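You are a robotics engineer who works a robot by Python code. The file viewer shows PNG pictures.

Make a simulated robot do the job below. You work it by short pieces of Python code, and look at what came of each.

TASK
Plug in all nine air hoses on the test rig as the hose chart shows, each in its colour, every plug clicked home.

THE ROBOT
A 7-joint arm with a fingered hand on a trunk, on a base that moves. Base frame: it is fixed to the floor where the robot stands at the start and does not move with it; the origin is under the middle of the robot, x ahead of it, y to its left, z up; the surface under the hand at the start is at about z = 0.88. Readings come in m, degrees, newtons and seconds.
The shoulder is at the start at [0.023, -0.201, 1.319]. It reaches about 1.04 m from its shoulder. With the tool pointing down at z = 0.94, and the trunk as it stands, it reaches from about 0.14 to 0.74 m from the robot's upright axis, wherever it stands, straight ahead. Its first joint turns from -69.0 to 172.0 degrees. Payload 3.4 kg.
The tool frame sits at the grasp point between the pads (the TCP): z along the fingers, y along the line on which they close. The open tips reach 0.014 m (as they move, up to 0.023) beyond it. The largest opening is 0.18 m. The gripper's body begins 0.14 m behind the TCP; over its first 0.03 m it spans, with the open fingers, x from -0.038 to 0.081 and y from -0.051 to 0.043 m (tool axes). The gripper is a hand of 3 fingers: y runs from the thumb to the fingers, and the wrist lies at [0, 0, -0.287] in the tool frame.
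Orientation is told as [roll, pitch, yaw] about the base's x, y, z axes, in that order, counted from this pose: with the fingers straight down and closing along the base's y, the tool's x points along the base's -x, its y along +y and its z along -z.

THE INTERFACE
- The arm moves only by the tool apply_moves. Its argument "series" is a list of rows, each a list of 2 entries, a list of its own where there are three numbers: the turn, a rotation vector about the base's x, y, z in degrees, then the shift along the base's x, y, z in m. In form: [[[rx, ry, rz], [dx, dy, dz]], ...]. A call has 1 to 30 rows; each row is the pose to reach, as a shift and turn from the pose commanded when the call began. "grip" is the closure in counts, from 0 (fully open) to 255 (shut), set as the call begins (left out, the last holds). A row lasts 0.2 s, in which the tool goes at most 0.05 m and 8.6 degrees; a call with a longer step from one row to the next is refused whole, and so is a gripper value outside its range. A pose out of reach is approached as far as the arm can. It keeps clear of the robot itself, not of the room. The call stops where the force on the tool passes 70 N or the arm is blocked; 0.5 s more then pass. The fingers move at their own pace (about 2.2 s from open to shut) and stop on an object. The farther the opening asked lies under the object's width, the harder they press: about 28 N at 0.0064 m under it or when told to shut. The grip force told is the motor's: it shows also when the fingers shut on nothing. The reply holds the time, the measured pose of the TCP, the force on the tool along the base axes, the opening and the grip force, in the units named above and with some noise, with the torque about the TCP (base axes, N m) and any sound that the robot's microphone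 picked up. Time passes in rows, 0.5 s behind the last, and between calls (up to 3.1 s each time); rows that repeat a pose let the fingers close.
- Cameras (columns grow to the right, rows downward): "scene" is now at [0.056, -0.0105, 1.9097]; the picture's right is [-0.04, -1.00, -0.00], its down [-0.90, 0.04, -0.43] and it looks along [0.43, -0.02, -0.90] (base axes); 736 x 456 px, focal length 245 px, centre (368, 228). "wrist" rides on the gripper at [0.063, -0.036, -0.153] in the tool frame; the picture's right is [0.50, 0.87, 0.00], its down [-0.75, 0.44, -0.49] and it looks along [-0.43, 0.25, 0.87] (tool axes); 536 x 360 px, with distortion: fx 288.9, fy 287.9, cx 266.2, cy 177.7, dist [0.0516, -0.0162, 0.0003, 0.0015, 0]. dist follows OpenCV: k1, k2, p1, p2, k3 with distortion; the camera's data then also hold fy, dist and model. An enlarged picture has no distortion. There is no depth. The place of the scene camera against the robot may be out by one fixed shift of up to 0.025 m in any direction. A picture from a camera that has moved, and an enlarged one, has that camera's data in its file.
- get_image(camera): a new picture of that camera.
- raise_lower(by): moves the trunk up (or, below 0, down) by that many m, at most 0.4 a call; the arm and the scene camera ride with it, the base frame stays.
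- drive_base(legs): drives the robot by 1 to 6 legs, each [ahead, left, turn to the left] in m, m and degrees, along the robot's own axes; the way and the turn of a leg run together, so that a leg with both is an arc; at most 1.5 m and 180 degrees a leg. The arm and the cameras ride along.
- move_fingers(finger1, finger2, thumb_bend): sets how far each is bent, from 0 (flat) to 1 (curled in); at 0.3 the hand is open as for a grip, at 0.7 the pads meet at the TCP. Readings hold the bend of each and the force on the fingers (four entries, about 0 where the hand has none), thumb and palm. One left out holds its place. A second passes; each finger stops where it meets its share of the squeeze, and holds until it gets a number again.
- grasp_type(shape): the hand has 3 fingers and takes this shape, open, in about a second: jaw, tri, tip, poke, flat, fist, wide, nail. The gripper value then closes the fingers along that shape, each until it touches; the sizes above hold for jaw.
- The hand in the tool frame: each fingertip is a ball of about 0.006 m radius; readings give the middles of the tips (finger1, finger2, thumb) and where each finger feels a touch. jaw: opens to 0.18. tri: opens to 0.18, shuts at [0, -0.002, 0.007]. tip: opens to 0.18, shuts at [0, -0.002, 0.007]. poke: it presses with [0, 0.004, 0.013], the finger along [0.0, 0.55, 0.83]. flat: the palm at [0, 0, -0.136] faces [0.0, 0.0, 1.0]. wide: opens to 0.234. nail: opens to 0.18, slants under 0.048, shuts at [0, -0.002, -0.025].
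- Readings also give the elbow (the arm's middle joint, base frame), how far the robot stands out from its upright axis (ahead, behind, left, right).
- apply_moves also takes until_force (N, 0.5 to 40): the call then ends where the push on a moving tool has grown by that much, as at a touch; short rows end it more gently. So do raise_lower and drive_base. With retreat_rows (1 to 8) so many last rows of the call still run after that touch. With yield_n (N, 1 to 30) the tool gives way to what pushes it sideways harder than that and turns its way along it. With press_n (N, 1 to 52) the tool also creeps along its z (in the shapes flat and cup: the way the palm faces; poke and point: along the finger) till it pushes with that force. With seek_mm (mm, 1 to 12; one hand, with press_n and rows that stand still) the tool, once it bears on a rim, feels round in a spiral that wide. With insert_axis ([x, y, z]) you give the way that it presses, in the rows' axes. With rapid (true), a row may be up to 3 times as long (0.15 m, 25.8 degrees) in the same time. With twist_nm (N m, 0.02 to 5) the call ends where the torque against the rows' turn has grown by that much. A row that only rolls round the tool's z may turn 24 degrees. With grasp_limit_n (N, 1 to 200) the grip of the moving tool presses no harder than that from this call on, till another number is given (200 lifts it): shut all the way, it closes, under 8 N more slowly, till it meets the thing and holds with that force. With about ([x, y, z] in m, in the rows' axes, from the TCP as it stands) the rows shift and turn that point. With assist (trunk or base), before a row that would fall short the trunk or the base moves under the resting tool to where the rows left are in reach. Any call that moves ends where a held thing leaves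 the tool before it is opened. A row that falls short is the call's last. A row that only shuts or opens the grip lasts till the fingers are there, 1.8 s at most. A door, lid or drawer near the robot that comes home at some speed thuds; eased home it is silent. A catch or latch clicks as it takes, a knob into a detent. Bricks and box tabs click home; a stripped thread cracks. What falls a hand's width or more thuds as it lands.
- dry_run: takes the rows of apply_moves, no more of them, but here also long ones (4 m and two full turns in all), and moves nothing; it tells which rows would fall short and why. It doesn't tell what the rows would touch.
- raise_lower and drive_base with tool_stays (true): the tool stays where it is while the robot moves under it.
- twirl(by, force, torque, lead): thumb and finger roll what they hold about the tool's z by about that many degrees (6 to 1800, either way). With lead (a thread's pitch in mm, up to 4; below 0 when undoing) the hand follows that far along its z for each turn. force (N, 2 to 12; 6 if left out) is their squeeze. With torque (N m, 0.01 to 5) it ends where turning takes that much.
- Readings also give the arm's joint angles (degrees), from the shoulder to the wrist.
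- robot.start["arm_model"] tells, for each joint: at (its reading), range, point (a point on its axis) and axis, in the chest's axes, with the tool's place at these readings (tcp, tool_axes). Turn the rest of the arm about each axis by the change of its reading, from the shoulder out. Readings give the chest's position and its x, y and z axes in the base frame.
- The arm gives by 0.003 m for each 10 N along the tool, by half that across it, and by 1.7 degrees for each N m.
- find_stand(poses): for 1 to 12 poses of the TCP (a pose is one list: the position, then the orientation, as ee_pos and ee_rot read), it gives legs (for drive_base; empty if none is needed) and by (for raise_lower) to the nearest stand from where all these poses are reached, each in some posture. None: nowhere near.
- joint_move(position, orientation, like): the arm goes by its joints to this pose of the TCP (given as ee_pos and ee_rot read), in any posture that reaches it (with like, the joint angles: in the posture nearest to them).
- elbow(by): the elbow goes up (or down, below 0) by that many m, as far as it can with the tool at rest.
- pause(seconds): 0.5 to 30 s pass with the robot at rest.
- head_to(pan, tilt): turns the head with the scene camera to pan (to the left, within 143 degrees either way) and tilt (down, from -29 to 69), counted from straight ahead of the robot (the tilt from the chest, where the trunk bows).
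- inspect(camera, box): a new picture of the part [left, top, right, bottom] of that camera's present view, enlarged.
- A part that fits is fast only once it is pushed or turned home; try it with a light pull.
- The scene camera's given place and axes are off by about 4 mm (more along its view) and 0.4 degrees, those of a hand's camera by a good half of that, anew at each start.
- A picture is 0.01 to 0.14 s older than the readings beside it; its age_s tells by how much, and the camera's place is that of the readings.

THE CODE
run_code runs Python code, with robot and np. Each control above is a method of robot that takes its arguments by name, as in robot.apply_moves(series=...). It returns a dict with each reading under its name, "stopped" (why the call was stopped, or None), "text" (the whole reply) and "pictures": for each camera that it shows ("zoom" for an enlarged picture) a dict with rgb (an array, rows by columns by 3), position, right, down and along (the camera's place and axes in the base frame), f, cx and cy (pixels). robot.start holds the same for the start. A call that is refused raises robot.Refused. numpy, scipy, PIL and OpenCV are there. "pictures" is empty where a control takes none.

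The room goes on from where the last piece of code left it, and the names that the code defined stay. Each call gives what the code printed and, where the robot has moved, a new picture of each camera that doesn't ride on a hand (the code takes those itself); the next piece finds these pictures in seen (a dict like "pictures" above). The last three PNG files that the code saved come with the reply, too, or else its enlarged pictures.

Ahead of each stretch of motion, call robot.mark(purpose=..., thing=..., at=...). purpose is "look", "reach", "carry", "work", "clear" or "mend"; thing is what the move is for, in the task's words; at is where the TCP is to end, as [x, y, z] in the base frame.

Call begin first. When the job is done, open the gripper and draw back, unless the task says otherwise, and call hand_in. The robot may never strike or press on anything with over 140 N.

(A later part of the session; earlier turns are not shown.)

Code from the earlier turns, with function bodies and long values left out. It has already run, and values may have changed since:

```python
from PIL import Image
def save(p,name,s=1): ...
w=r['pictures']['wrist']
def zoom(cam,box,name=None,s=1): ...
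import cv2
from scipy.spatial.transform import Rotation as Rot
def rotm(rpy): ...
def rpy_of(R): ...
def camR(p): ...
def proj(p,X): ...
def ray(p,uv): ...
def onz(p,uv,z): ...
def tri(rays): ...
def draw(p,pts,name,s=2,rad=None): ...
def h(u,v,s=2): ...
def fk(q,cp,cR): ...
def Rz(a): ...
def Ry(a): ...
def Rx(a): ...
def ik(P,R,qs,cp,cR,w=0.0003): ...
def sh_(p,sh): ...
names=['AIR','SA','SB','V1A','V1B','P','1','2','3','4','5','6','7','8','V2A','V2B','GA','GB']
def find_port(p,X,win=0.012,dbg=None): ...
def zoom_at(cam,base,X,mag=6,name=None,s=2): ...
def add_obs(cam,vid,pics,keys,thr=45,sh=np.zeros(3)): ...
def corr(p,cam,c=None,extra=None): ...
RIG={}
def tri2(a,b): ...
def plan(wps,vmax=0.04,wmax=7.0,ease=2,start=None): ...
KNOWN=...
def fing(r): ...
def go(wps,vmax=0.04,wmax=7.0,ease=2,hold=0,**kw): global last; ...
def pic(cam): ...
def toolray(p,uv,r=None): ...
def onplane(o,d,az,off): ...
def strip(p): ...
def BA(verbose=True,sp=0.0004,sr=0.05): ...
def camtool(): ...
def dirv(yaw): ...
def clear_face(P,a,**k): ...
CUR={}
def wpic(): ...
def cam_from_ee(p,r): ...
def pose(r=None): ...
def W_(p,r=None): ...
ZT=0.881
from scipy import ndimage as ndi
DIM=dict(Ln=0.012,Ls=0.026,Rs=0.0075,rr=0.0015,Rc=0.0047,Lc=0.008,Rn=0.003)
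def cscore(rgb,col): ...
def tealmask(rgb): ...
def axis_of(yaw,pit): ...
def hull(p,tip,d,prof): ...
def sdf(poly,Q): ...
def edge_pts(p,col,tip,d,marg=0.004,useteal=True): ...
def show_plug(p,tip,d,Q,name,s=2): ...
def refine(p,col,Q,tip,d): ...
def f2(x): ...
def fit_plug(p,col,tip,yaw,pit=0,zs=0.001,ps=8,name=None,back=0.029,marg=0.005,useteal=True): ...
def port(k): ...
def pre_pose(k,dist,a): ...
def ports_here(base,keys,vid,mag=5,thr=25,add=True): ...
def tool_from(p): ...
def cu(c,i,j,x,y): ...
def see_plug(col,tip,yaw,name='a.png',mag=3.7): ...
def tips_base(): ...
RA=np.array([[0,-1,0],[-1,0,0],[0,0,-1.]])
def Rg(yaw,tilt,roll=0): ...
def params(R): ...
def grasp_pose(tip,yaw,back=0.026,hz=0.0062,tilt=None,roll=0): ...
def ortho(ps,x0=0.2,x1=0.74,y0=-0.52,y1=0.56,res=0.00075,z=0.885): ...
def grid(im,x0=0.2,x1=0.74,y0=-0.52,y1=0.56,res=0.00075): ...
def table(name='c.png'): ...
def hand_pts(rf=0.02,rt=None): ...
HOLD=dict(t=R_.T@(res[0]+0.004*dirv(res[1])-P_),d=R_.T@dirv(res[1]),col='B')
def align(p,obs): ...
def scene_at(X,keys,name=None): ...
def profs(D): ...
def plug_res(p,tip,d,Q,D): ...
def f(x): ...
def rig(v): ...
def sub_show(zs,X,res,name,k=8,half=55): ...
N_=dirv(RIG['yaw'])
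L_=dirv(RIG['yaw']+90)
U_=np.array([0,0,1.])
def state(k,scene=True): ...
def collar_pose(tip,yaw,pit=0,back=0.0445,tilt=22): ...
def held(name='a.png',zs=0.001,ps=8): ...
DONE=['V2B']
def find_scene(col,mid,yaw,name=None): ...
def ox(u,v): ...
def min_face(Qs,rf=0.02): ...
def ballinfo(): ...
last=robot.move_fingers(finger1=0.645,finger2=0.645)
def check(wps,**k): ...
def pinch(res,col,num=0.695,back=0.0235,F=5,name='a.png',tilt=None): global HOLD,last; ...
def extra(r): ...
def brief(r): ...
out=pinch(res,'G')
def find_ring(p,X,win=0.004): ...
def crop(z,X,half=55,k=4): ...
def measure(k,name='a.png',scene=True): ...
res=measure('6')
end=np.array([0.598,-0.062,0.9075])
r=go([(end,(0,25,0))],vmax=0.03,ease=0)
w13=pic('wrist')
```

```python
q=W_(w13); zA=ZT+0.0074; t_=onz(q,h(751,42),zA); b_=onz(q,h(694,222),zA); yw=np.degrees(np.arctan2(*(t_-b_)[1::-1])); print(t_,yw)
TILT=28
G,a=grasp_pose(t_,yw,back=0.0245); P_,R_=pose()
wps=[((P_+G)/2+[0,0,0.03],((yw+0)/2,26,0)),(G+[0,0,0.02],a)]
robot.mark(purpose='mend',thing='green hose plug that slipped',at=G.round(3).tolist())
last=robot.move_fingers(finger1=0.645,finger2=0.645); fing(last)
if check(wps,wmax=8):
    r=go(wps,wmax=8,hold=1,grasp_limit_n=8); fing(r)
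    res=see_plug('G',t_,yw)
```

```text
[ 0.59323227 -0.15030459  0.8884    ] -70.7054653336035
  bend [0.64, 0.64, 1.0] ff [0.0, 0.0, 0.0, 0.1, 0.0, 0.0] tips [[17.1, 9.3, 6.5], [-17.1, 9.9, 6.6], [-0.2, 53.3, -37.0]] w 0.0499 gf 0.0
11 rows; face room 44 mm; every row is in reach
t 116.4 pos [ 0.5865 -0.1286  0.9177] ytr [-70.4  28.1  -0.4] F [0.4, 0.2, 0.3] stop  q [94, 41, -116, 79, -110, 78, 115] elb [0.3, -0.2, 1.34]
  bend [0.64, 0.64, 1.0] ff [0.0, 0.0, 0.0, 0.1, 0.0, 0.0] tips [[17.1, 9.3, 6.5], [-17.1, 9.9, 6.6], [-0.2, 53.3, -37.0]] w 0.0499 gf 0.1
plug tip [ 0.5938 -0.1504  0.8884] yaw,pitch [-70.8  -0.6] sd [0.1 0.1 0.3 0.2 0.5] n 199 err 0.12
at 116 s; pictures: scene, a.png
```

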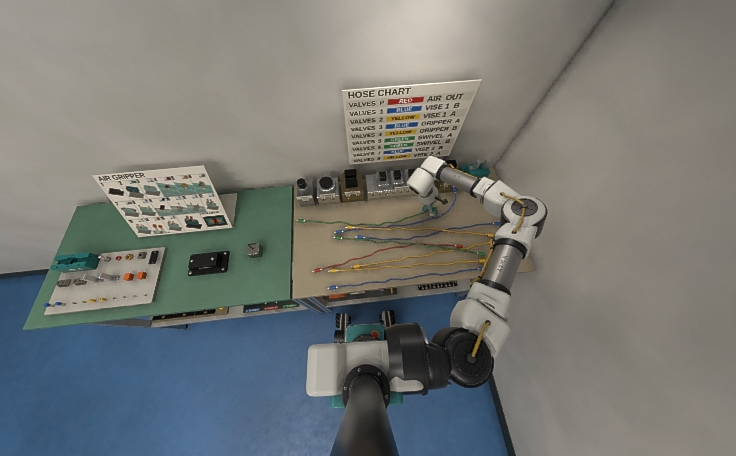

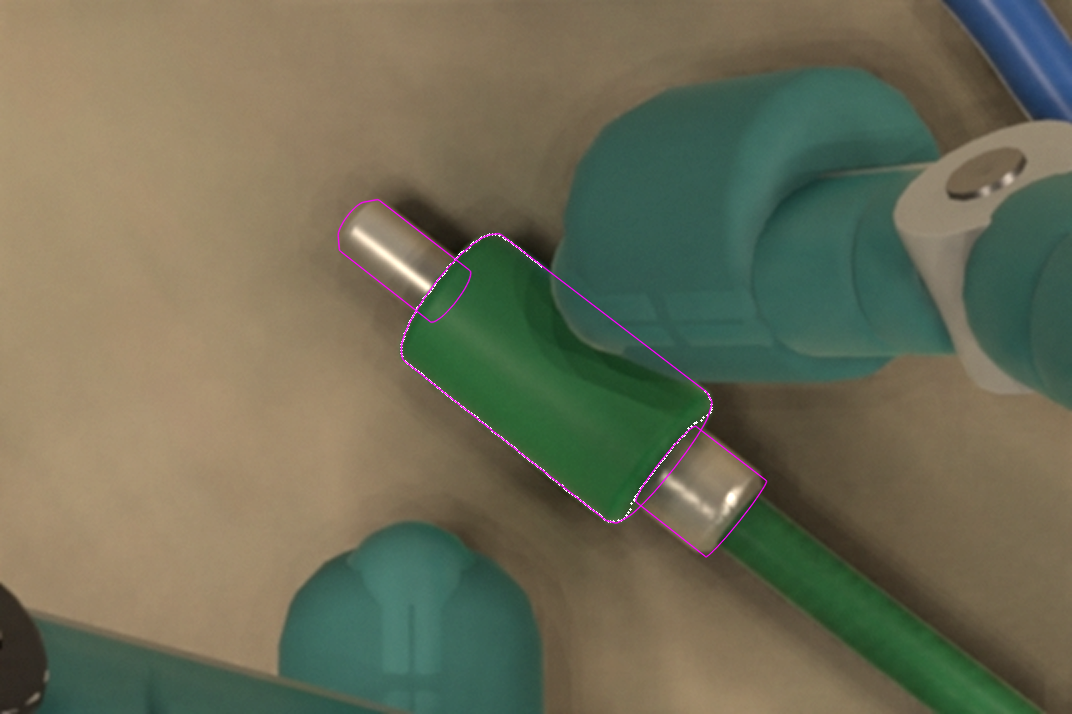

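```python
import time
t0_=time.time(); fit_plug(CUR['z'],'G',res[0],res[1],zs=0.003); print('fit s',time.time()-t0_)
t0_=time.time(); zoom('wrist',[200,100,344,196]); print('zoom s',time.time()-t0_)
G,a=grasp_pose(res[0],res[1],back=0.0245)
r=go([(G+[0,0,0.009],a),(G+[0,0,-0.006],a)],vmax=0.0035,ease=0,until_force=6); hh=(tips_base()[:2,2]-ZT); print('  tip heights',(hh*1e3).round(1),last['finger forces'][:2])
last=robot.move_fingers(finger1=0.685,finger2=0.685); fing(last); extra(last); print('  tip heights',((tips_base()[:2,2]-ZT)*1e3).round(1))
last=robot.move_fingers(finger1=0.685,finger2=0.685); fing(last); extra(last); print('  tip heights',((tips_base()[:2,2]-ZT)*1e3).round(1))
P_,R_=pose(); HOLD=dict(t=R_.T@(res[0]+0.003*dirv(res[1])-P_),d=R_.T@dirv(res[1]),col='G'); out=held(zs=0.0015); ballinfo()
```

```text
plug tip [ 0.5938 -0.1505  0.8885] yaw,pitch [-71.    0.2] sd [0.1 0.1 0.3 0.3 0.7] n 199 err 0.12
fit s 0.5302705764770508
zoom s 0.5162241458892822
t 118.7 pos [ 0.5866 -0.1301  0.8979] ytr [-71.1  28.2   0.3] F [0.0, -0.7, 4.0] stop stopped in row 8: the force on the tool changed by as much a q [92, 40, -116, 78, -111, 76, 116] elb [0.3, -0.2, 1.33]
  tip heights [6.2 6.8] [0.7, 3.2]
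  bend [0.67, 0.66, 1.0] ff [1.2, 2.7, 0.0, 0.0, 0.0, 0.1] tips [[10.3, 7.4, 7.6], [-13.3, 5.1, 9.1], [-0.2, 53.3, -37.0]] w 0.0506 gf 2.1
  >> mean force: [-0.35, 0.32, 2.63]
  tip heights [6.5 6.3]
  bend [0.67, 0.67, 1.0] ff [3.7, 4.9, 0.1, 0.1, 0.0, 0.0] tips [[10.9, 5.1, 8.2], [-12.2, 5.0, 7.1], [-0.2, 53.3, -37.0]] w 0.0524 gf 4.7
  >> mean force: [0.37, -0.08, 1.38]
  tip heights [7.  8.1]
plug tip [ 0.5951 -0.1517  0.888 ] yaw,pitch [-69.6   0. ] sd [0.1 0.1 0.2 0.2 0.5] n 126 err 0.17
  in hand [ -1.1 -15.7  19.4] mid [-0.4  7.2  7.1] rel yaw 1.5
  pinch 23.9 mm behind tip, balls 0.5 mm above the axis
at 121 s; pictures: scene, a.png
```

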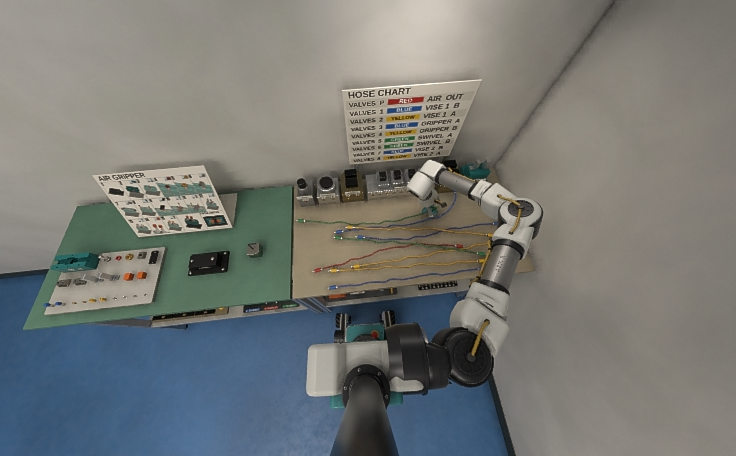

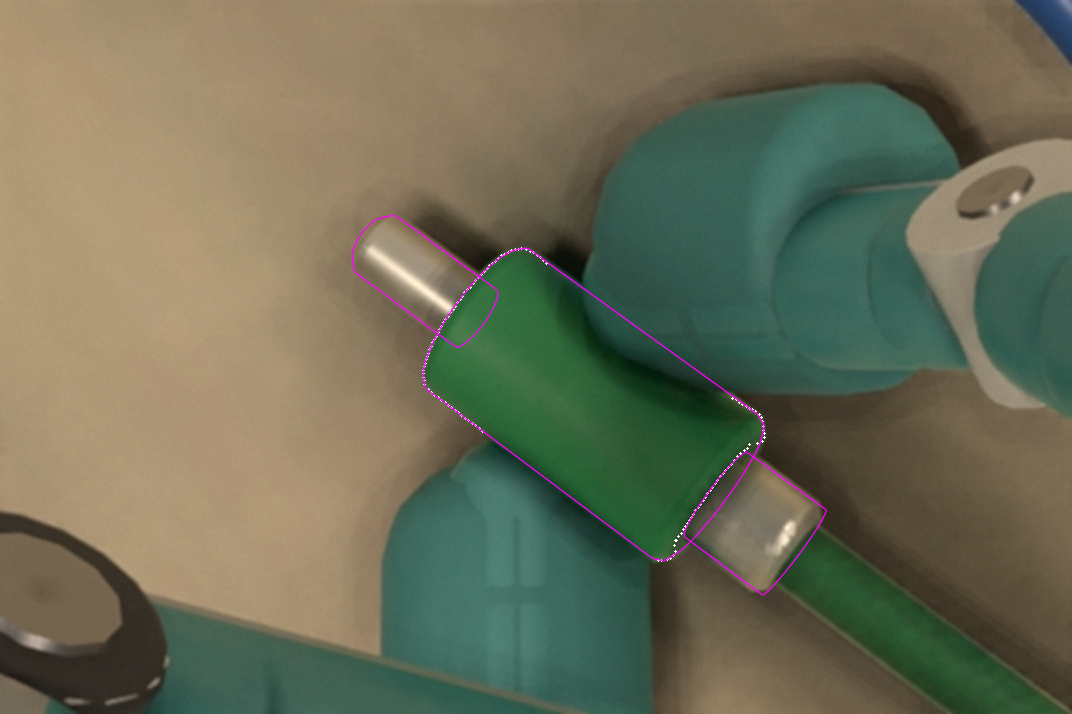

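```python
def aim(k,res,dist,gy=1.15,gp=0.9,tmin=17):
    P_,R_=pose(); a=params(R_); ye=res[1]-RIG['yaw']
    a2=(a[0]-gy*ye,max(tmin,min(34,a[1]-gp*res[2])),0.0)
    return pre_pose(k,dist,a2)
def line_up(k,dist=0.003,tmin=17,name='b.png'):
    global res
    Pp,ap=aim(k,res,dist,tmin=tmin); r=go([(Pp,ap)],vmax=0.008,wmax=5,ease=1,hold=1); fing(r)
    if r['stopped']: return False
    res=measure(k,name); ballinfo(); return True
def enter(k,F=3,depth=0.008,name='c.png'):
    global res
    P_,R_=pose(); a=tuple(params(R_)); v=rig(port(k)-res[0]); c=P_+L_*v[1]+U_*v[2]
    r=go([(c+N_*max(v[0]-0.002,0),a),(c+N_*(v[0]+depth),a)],vmax=0.002,ease=0,until_force=F); fing(r)
    res=measure(k,name,scene=False); ballinfo(); return rig(port(k)-res[0])
P_,R_=pose(); Pp,ap=pre_pose('6',0.014,(8,23,0))
wps=[(P_+[-0.008,0.006,0.018],(-64,28,0)),(np.array([0.565,-0.085,0.925]),(-35,27,0)),(np.array([0.59,-0.054,0.933]),(0,25,0)),(Pp,ap)]
if check(wps,vmax=0.03,wmax=7.5):
    robot.mark(purpose='carry',thing='green hose plug to VALVES 6',at=(Pp+N_*0.026).round(3).tolist())
    r=go(wps,vmax=0.03,wmax=7.5,hold=1); fing(r)
    if r['stopped'] is None:
        res=measure('6'); ballinfo()
        if line_up('6'):
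            v=rig(port('6')-res[0])
            if abs(v[1])<0.003 and abs(v[2])<0.003 and abs(res[1]-RIG['yaw'])<7:
                robot.mark(purpose='work',thing='green hose plug into VALVES 6',at=(pose()[0]+N_*0.015).round(3).tolist())
                enter('6')
```

```text
13 rows; face room 24 mm; every row is in reach
t 124.5 pos [ 0.631  -0.0463  0.9368] ytr [ 8.3 22.8  0.4] F [0.1, 0.7, -0.6] stop  q [97, 51, -117, 84, -95, 47, 28] elb [0.25, -0.25, 1.35]
  bend [0.66, 0.67, 1.0] ff [4.0, 4.0, 0.1, 0.0, 0.0, 0.1] tips [[11.4, 7.8, 7.6], [-12.0, 4.5, 8.7], [-0.2, 53.3, -37.0]] w 0.0505 gf 4.3
  ring shift mm [-0.4  0.3] score 0.25
plug tip [ 0.6515 -0.0485  0.9277] yaw,pitch [-4.   4.4] sd [0.  0.2 0.5 0.4 0.7] n 137 err 0.2
scene shift px [0.  1.3] 3
  scene: along ray -1.6 mm (range -2.0..-1.2), n 912
  => to port (fwd,left,up) [15.9  5.6 -2.6] yaw err -7.6 pitch 4.4
  pinch 23.0 mm behind tip, balls -0.2 mm above the axis
t 126.0 pos [ 0.6437 -0.0424  0.9368] ytr [16.5 19.  -0.1] F [-0.1, 0.9, -0.4] stop  q [94, 48, -115, 76, -86, 51, 12] elb [0.27, -0.24, 1.34]
  bend [0.66, 0.67, 1.0] ff [3.7, 3.8, 0.1, 0.0, 0.0, 0.0] tips [[11.4, 9.2, 8.0], [-10.9, 4.7, 7.7], [-0.2, 53.3, -37.0]] w 0.05 gf 3.7
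  ring shift mm [-0.3 -0.2] score 0.09
plug tip [ 0.6638 -0.0448  0.9306] yaw,pitch [-2.2 11.4] sd [0.  0.3 0.9 0.3 0.7] n 133 err 0.26
scene shift px [0.  1.2] 2
  scene: along ray -0.1 mm (range -0.4..0.2), n 677
  => to port (fwd,left,up) [ 3.2  2.3 -4.4] yaw err -5.7 pitch 11.4
  pinch 24.1 mm behind tip, balls 1.3 mm above the axis
at 128 s; pictures: scene, a.png, b.png
```

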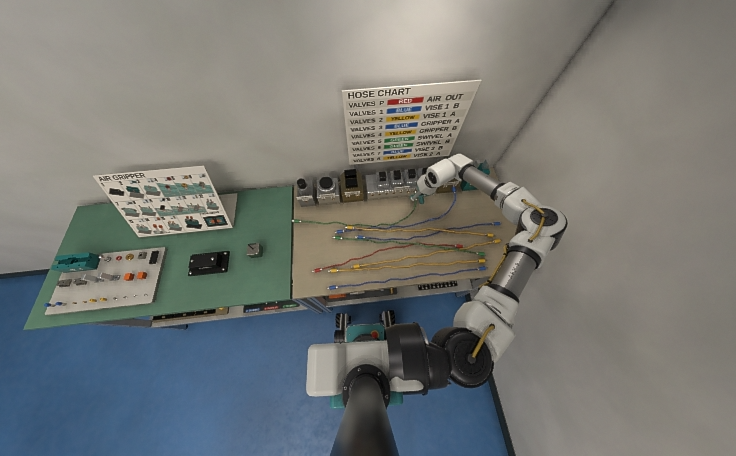

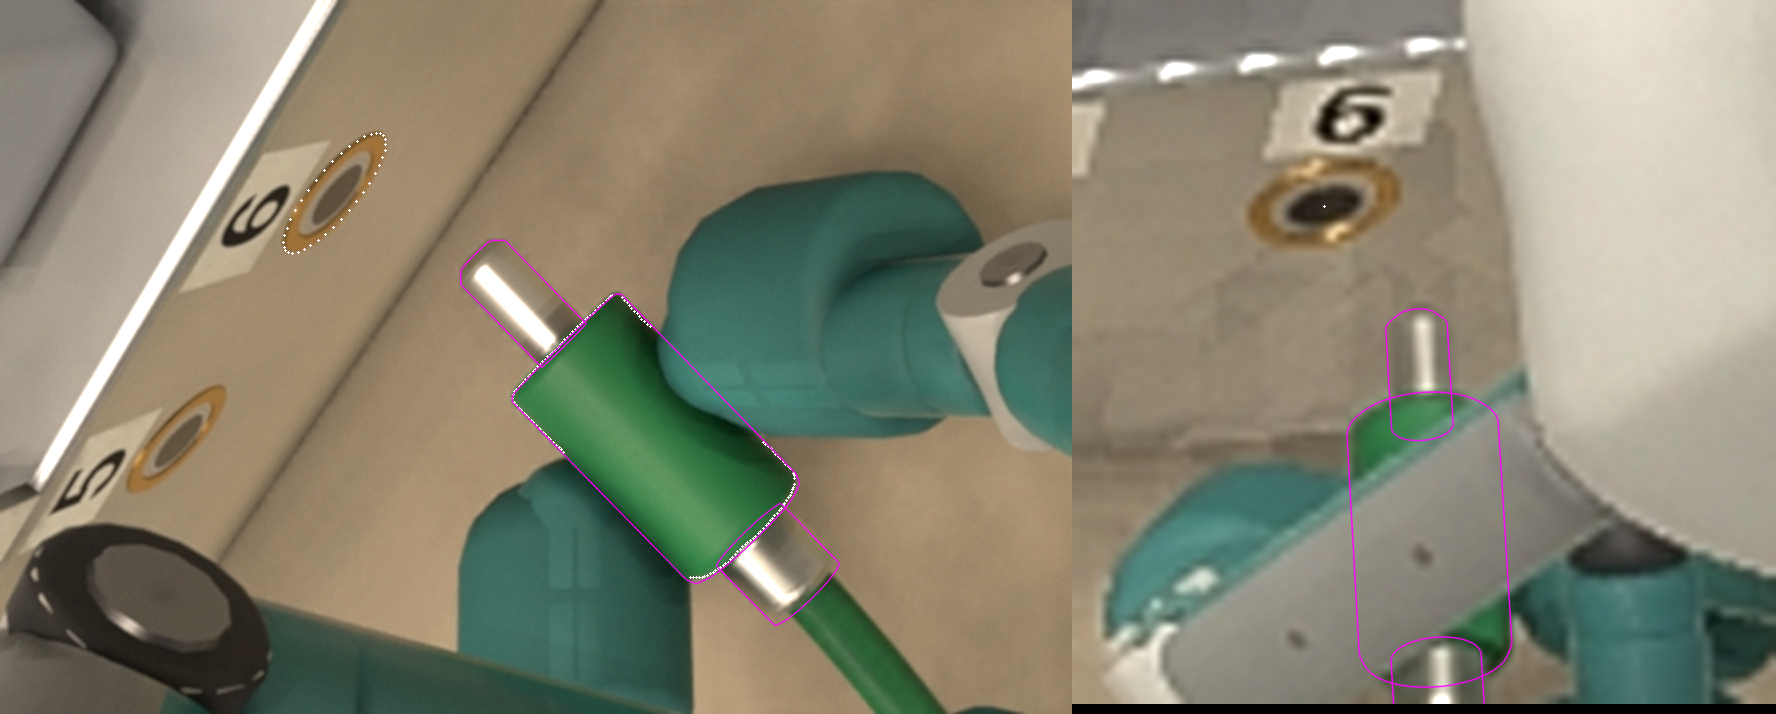

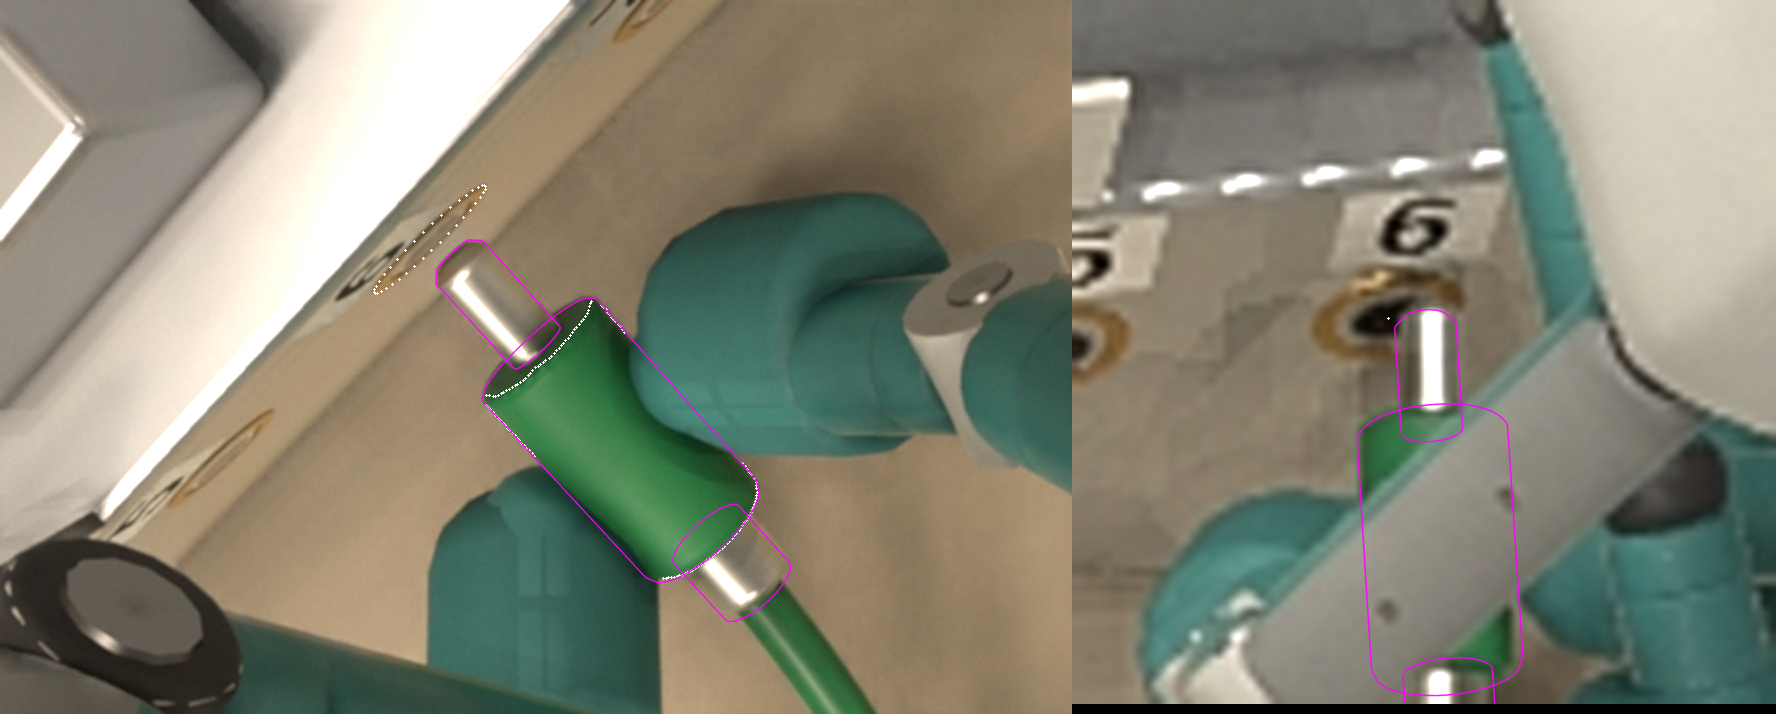

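```python
res=measure('6'); ballinfo()
```

```text
ring shift mm [-0.4 -0.2] score 0.08
plug tip [ 0.6638 -0.0448  0.9306] yaw,pitch [-2.2 11.4] sd [0.  0.  4.7 0.  8. ] n 0 err nan
scene shift px [0.  1.3] 2
  => to port (fwd,left,up) [ 3.2  2.3 -4.4] yaw err -5.7 pitch 11.4
  pinch 24.1 mm behind tip, balls 1.3 mm above the axis
at 129 s; pictures: a.png
```

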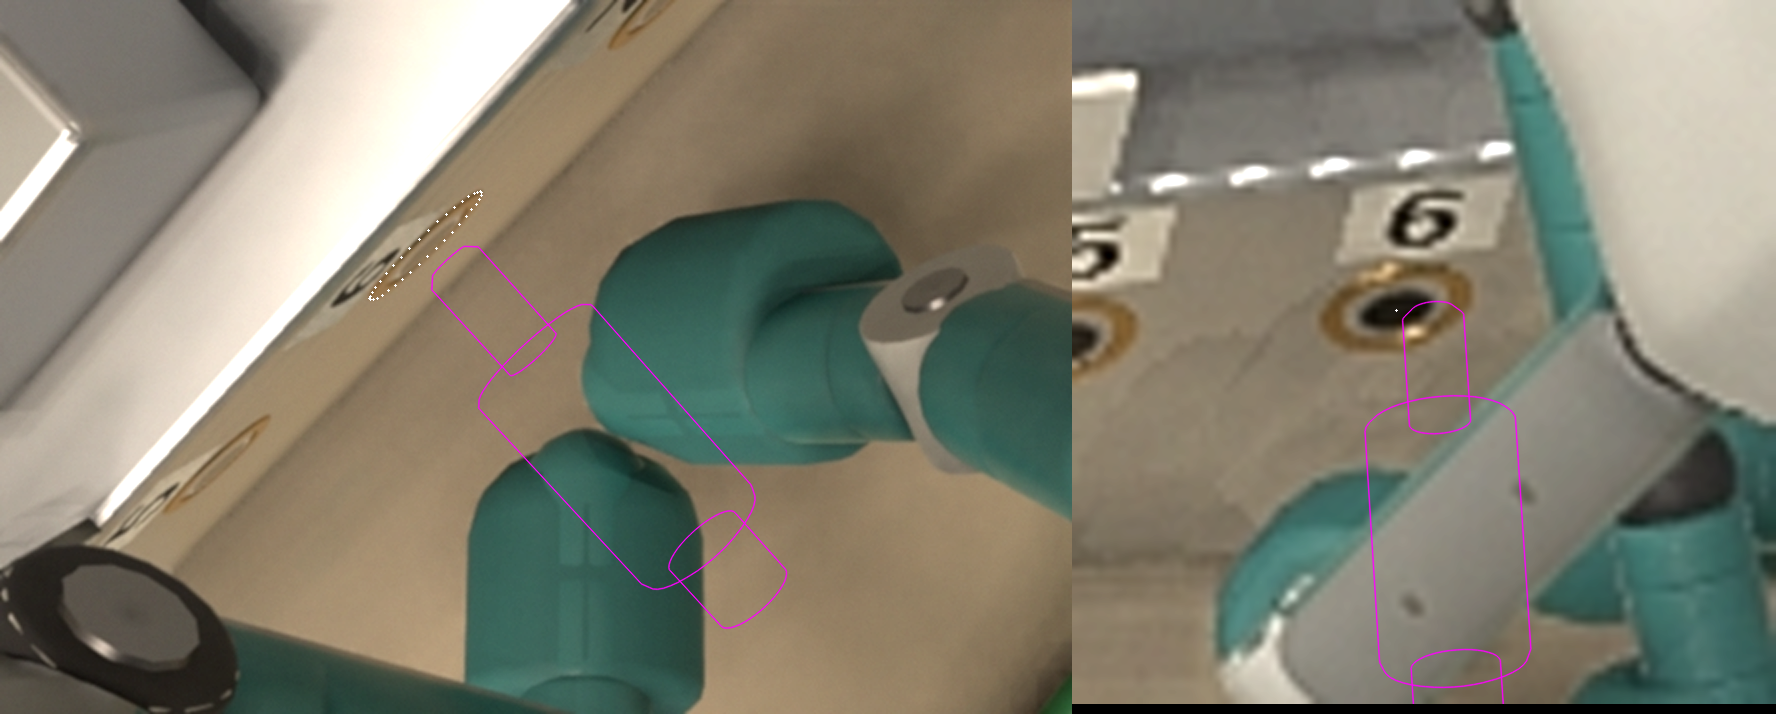

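```python
p=robot.get_image(camera='wrist'); print(p['text'][:1500])
save(p['pictures']['wrist']['rgb'],'a.png') if False else Image.fromarray(p['pictures']['wrist']['rgb']).resize((1072,720),Image.LANCZOS).save('a.png')
table('c.png')
print(last['text'])
```

```text
taken
t: 126.0
ee_pos: [0.6437, -0.0424, 0.9368]
ee_rot: [-19.0, 0.1, 106.5]
force: [-0.1, 0.9, -0.4]
ft_torque: [-0.01, 0.0, -0.03]
width: 0.05
grasp_force: 3.7
shape: fingers
bend: [0.66, 0.67, 1.0]
finger forces: [3.7, 3.8, 0.1, 0.0, 0.0, 0.0]
fingertips: [[0.0114, 0.0092, 0.008], [-0.0109, 0.0047, 0.0077], [-0.0002, 0.0533, -0.037]]
touch: [[0.0079, 0.0084, 0.008], [-0.0064, 0.0069, 0.0088], -]
joint angles: [94.5, 48.0, -115.1, 76.3, -86.2, 50.6, 11.5]
elbow: [0.2697, -0.2417, 1.3383]
joints allow a turn about the tool's z of: [160.0, -180.0]
trunk travel left (down, up): [-0.436, 0.107]
robot x, y, heading: [-0.035, 0.2268, -0.1]
stands out: [0.699, 0.272, 0.25, 0.553]
chest position: [-0.0273, 0.2214, 1.3315]
chest axes: [[1.0, -0.0015, -0.0097], [0.0016, 1.0, 0.0049], [0.0097, -0.0049, 0.9999]]
head pan, tilt: [-2.5, 64.5]
at 129 s; pictures: a.png, c.png
```

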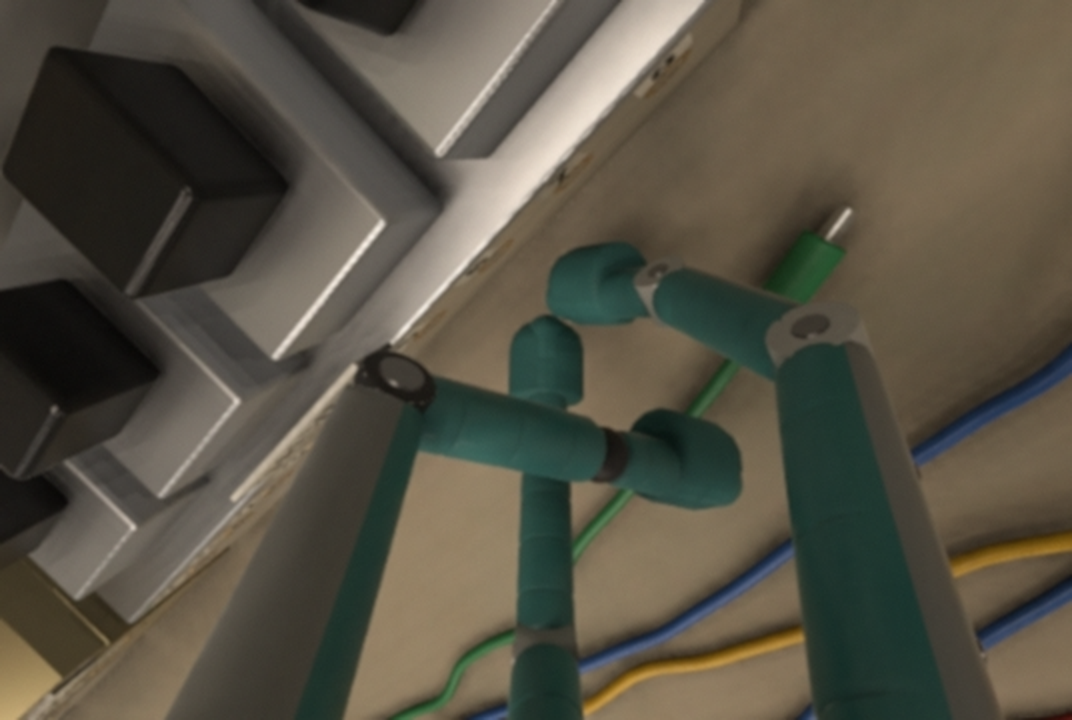

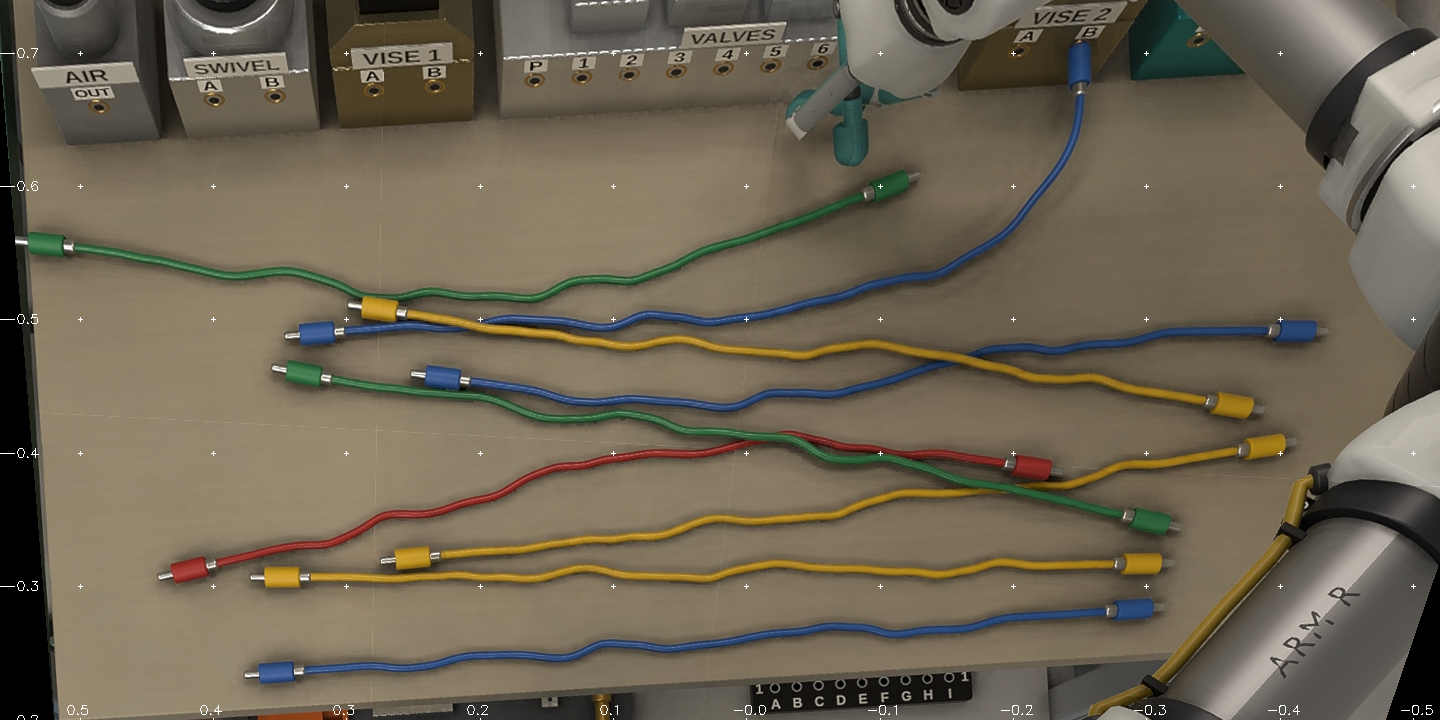

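```python
RA0=RA.copy()
PHI=-60
RA=RA0@Rz(PHI)     # Rg/params now use the new grip frame
FW=np.array([np.cos(np.radians(-30)),np.sin(np.radians(-30)),0]); LT=np.cross([0,0,-1.],FW)
print(params(pose()[1]), Rg(0,0)@FW, Rg(0,0)@LT, Rg(0,40)@np.array([0,0,1.]))
def dry(wps,start=None):
    p0,Rc=pose(); rows=[]
    for P,a in wps: rows.append([Rot.from_matrix(Rg(*a)@Rc.T).as_rotvec(degrees=True).tolist(),(np.array(P)-p0).tolist()])
    r=robot.dry_run(series=rows); return r
r=dry([((0.58,-0.08,0.96),(-40,40,0)),((0.60,-0.105,0.89),(-70,40,0)),((0.64,-0.04,0.93),(4,40,0))]); print(r['text'][:900]); print([k for k in r])
```

```text
[-42.06599143   9.85742896  16.32450581] [ 1.00000000e+00 -3.03318571e-16  0.00000000e+00] [2.70118672e-16 1.00000000e+00 0.00000000e+00] [ 0.64278761  0.         -0.76604444]
every row is in reach
fingertips at the last pose, as now bent (base frame): [[0.649, -0.05, 0.928], [0.639, -0.045, 0.92], [0.598, -0.09, 0.942]]
['stopped', 'text', 'every row is in reach', 'fingertips at the last pose, as now bent (base frame)', 'pictures']
at 129 s; pictures: scene
```

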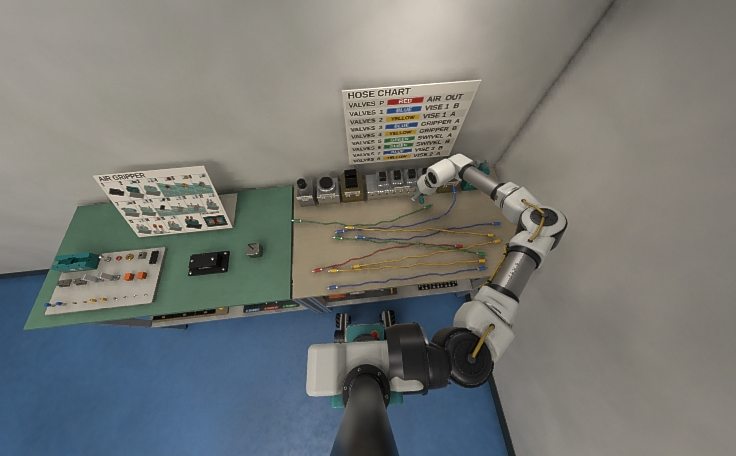

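```python
P_,R_=pose()
def tool_ray(z,uv):
    d=np.array(z['along'])+np.array(z['right'])*(uv[0]-z['cx'])/z['f']+np.array(z['down'])*(uv[1]-z['cy'])/z['f']
    return R_.T@(np.array(z['position'])-P_),R_.T@d
z=W_(zoom('wrist',[170,100,450,288])); im=np.clip(cv2.resize(z['rgb'],None,fx=3,fy=3,interpolation=cv2.INTER_CUBIC).astype(float)*1.8,0,255).astype(np.uint8)
for t in np.array(last['fingertips']):
    u=proj(z,P_+R_@t)[0]; cv2.circle(im,tuple(((u+.5)*3).astype(int).tolist()),4,(255,0,255),-1)
Image.fromarray(im).save('a.png'); print(z['rgb'].shape); zz=z
```

```text
(357, 536, 3)
at 129 s; pictures: a.png
```

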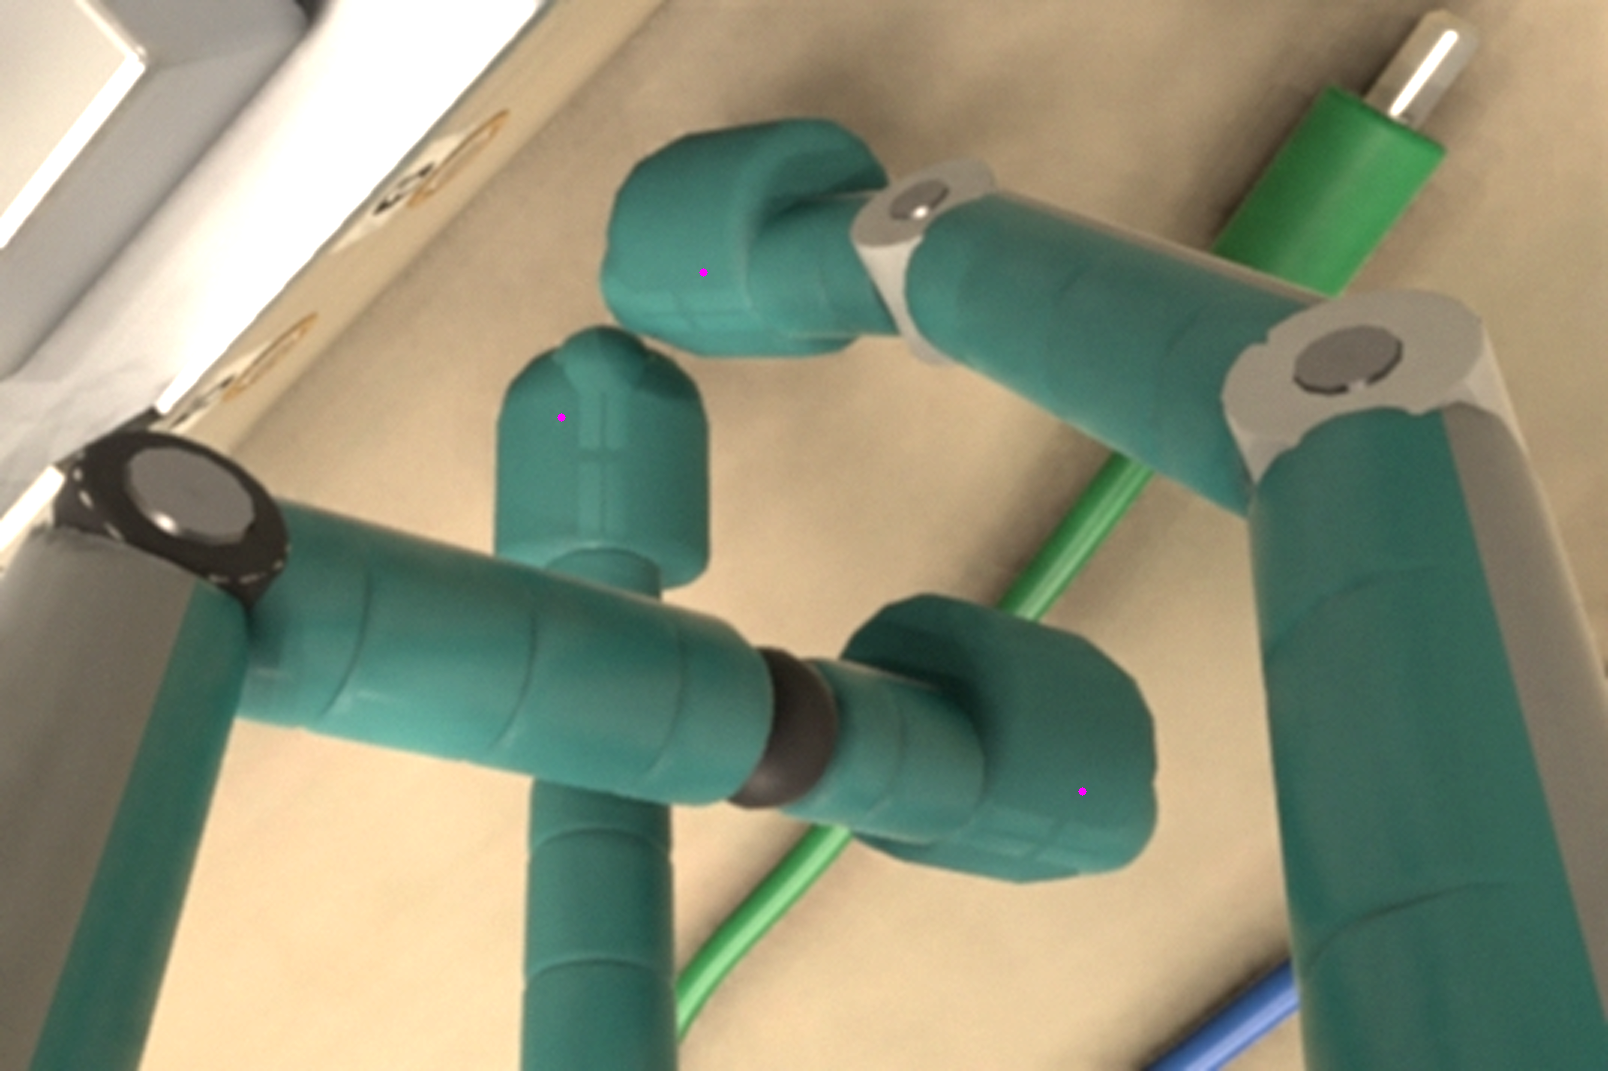

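```python
def onplane(uv,az,off):
    o,d=tool_ray(zz,(np.array(uv)/3-.5)); e=np.array([np.cos(np.radians(az)),np.sin(np.radians(az)),0]); n=np.cross([0,0,1.],e); n*=np.sign(n@o)
    s=(off-o@n)/(d@n); X=o+s*d; return np.array([X@e,X[2]])*1e3
for off in (0.007,0.008,0.009,0.010):
    print(off,'thumb pip',onplane((190,495),-90,off).round(1),'dip',onplane((775,728),-90,0).round(1),'| f1 pip',onplane((1348,358),30,off).round(1),'dip',onplane((918,200),30,off-0.001).round(1))
print('thumb tip by cap',onplane((1085,760),-90,0).round(1),'f1 tip',onplane((670,255),30,0).round(1))
# thumb proximal
print(onplane((80,1060),-90,0).round(1), onplane((1450,1060),30,0).round(1))
```

```text
0.007 thumb pip [ 32.2 -65.6] dip [-17.8 -49.9] | f1 pip [ 53.9 -69.2] dip [ 37.2 -19.6]
0.008 thumb pip [ 32.3 -67.1] dip [-17.8 -49.9] | f1 pip [ 53.6 -70.6] dip [ 37.2 -21.8]
0.009 thumb pip [ 32.4 -68.6] dip [-17.8 -49.9] | f1 pip [ 53.3 -72.1] dip [ 37.2 -24.1]
0.01 thumb pip [ 32.5 -70.2] dip [-17.8 -49.9] | f1 pip [ 53.  -73.5] dip [ 37.1 -26.3]
thumb tip by cap [-55.3 -31.6] f1 tip [11.9 11.3]
[  27.1 -101.2] [  39.9 -107. ]
at 129 s; pictures: none, as the robot has not moved
```

```python
res=find_scene('G',(0.603,-0.108),-72,'b.png')
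PC=FW*0.0075+np.array([0,0,0.0077])   # pinch centre in the tool frame
TILT=32
def grasp_pose(tip,yaw,back=0.026,hz=0.0062,tilt=None,roll=0):
    tilt=TILT if tilt is None else tilt
    R=Rg(yaw,tilt,roll); M=np.array(tip)-back*dirv(yaw); M[2]=ZT+hz
    return M-R@PC,(yaw,tilt,roll)
G,a=grasp_pose(res[0],res[1]); wps=[(np.array([0.615,-0.06,0.94]),(-52,18,10)),(G+[0,0,0.032],a)]
print(G,a)
if check(wps):
    robot.mark(purpose='mend',thing='green plug that slipped to the table',at=G.tolist())
    r=go(wps,hold=1,grasp_limit_n=200)
    last=robot.move_fingers(finger1=0.62,finger2=0.62,thumb_bend=0.62); fing(last)
    last=robot.move_fingers(finger2=0.81); fing(last)
    save(pic('wrist'),'a.png',2)
```

```text
plug tip [ 0.6082 -0.1278  0.8883] yaw,pitch [-68.3  -0.2] sd [0.1 0.1 0.1 0.2 0.2] n 273 err 0.85
[ 0.59475445 -0.09393974  0.88975558] (np.float64(-68.33542161414995), 32, 0)
8 rows; face room 12 mm; every row is in reach
t 131.4 pos [ 0.5947 -0.0957  0.9213] ytr [-68.2  31.9  -0.2] F [-0.1, 0.6, -0.1] stop  q [98, 34, -124, 79, -108, 76, 60] elb [0.32, -0.16, 1.36]
  bend [0.62, 0.62, 0.63] ff [0.1, 0.0, 0.1, 0.1, 0.0, 0.0] tips [[20.8, 11.1, 6.9], [-21.2, 12.0, 6.6], [-0.6, -20.2, 7.1]] w 0.0243 gf 0.1
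  bend [0.62, 0.8, 0.62] ff [0.0, 0.0, 0.0, 0.0, 0.1, 0.0] tips [[20.8, 11.1, 6.9], [19.2, -11.4, -14.9], [-0.5, -23.6, 7.0]] w 0.0268 gf 0.1
at 134 s; pictures: scene, b.png, a.png
```

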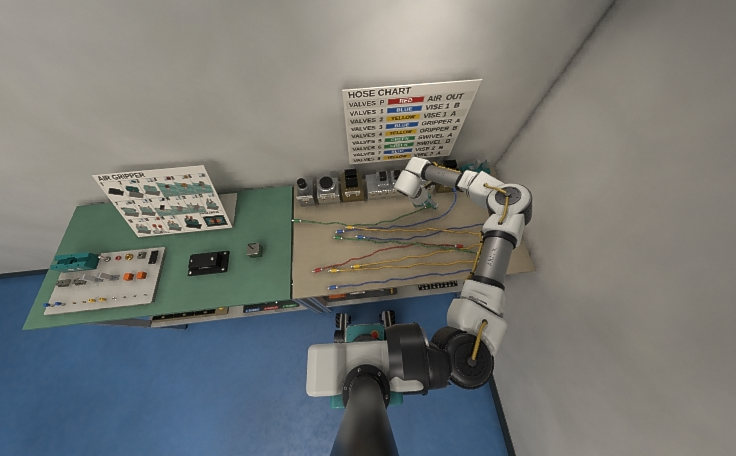

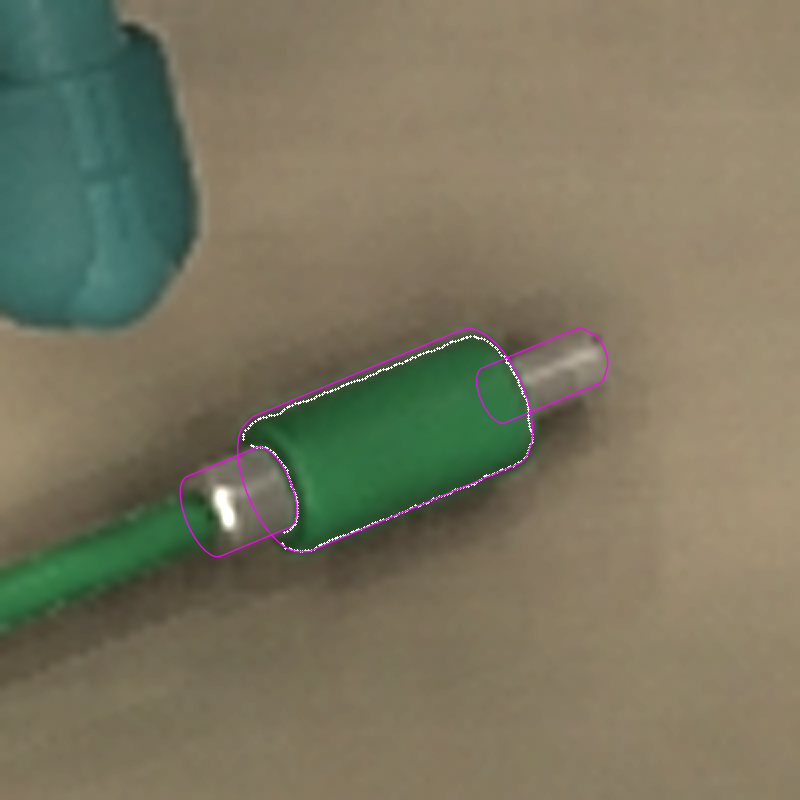

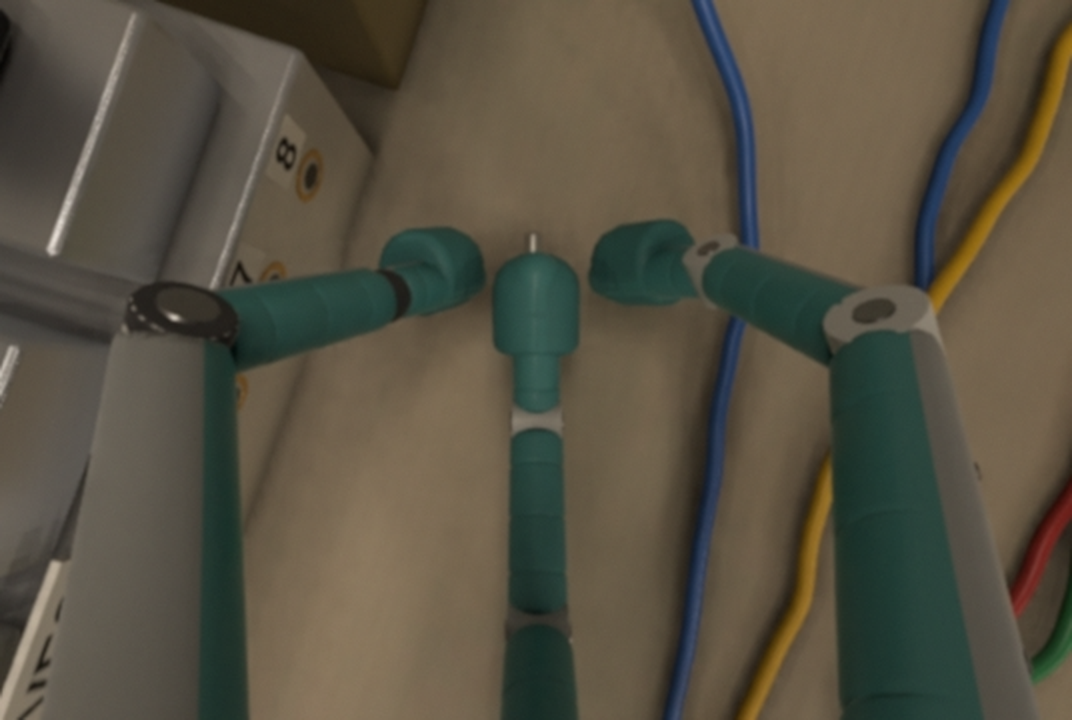

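```python
P_,R_=pose()
z=W_(zoom('wrist',[134,90,402,340])); im=np.clip(cv2.resize(z['rgb'],None,fx=3,fy=3,interpolation=cv2.INTER_CUBIC).astype(float)*1.8,0,255).astype(np.uint8)
for t in np.array(last['fingertips']):
    u=proj(z,P_+R_@t)[0]; cv2.circle(im,tuple(((u+.5)*3).astype(int).tolist()),4,(255,0,255),-1)
u=proj(z,res[0])[0]; cv2.circle(im,tuple(((u+.5)*3).astype(int).tolist()),3,(255,0,0),-1)
Image.fromarray(im).save('a.png'); print(z['rgb'].shape); zz=z
w0=W_(pic('wrist')); tip2=np.array(last['fingertips'][1])
def sph(uv,C,Lk):
    o,d=tool_ray(w0,np.array(uv)); d/=np.linalg.norm(d); b=(o-C)@d; c=(o-C)@(o-C)-Lk**2; D=b*b-c
    if D<0: return [o-b*d]
    return [o+(-b+s*np.sqrt(D))*d for s in (-1,1)]
for D_ in sph((268.5,210),tip2,0.0415):
    print('dip',(np.array([D_@FW,D_[2]])*1e3).round(1),'slant',np.degrees(np.arctan2((tip2-D_)@FW,(tip2-D_)[2])).round(1))
    for Pp in sph((268.5,311),D_,0.0506): print('   pip',(np.array([Pp@FW,Pp[2]])*1e3).round(1))
sc=corr(pic('scene'),'scene'); zs=corr(zoom_at('scene',sc,P_,6),'scene'); save(crop(zs,P_+[0,0.02,0.02],half=110,k=5),'b.png')
```

```text
(357, 536, 3)
dip [  1.1 -50.6] slant 30.7
   pip [   2.9 -101.2]
   pip [-47.5 -64.4]
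dip [-18.3 -23.4] slant 78.2
   pip [-44.  -66.9]
   pip [-51.8 -61.3]
at 134 s; pictures: a.png, b.png
```

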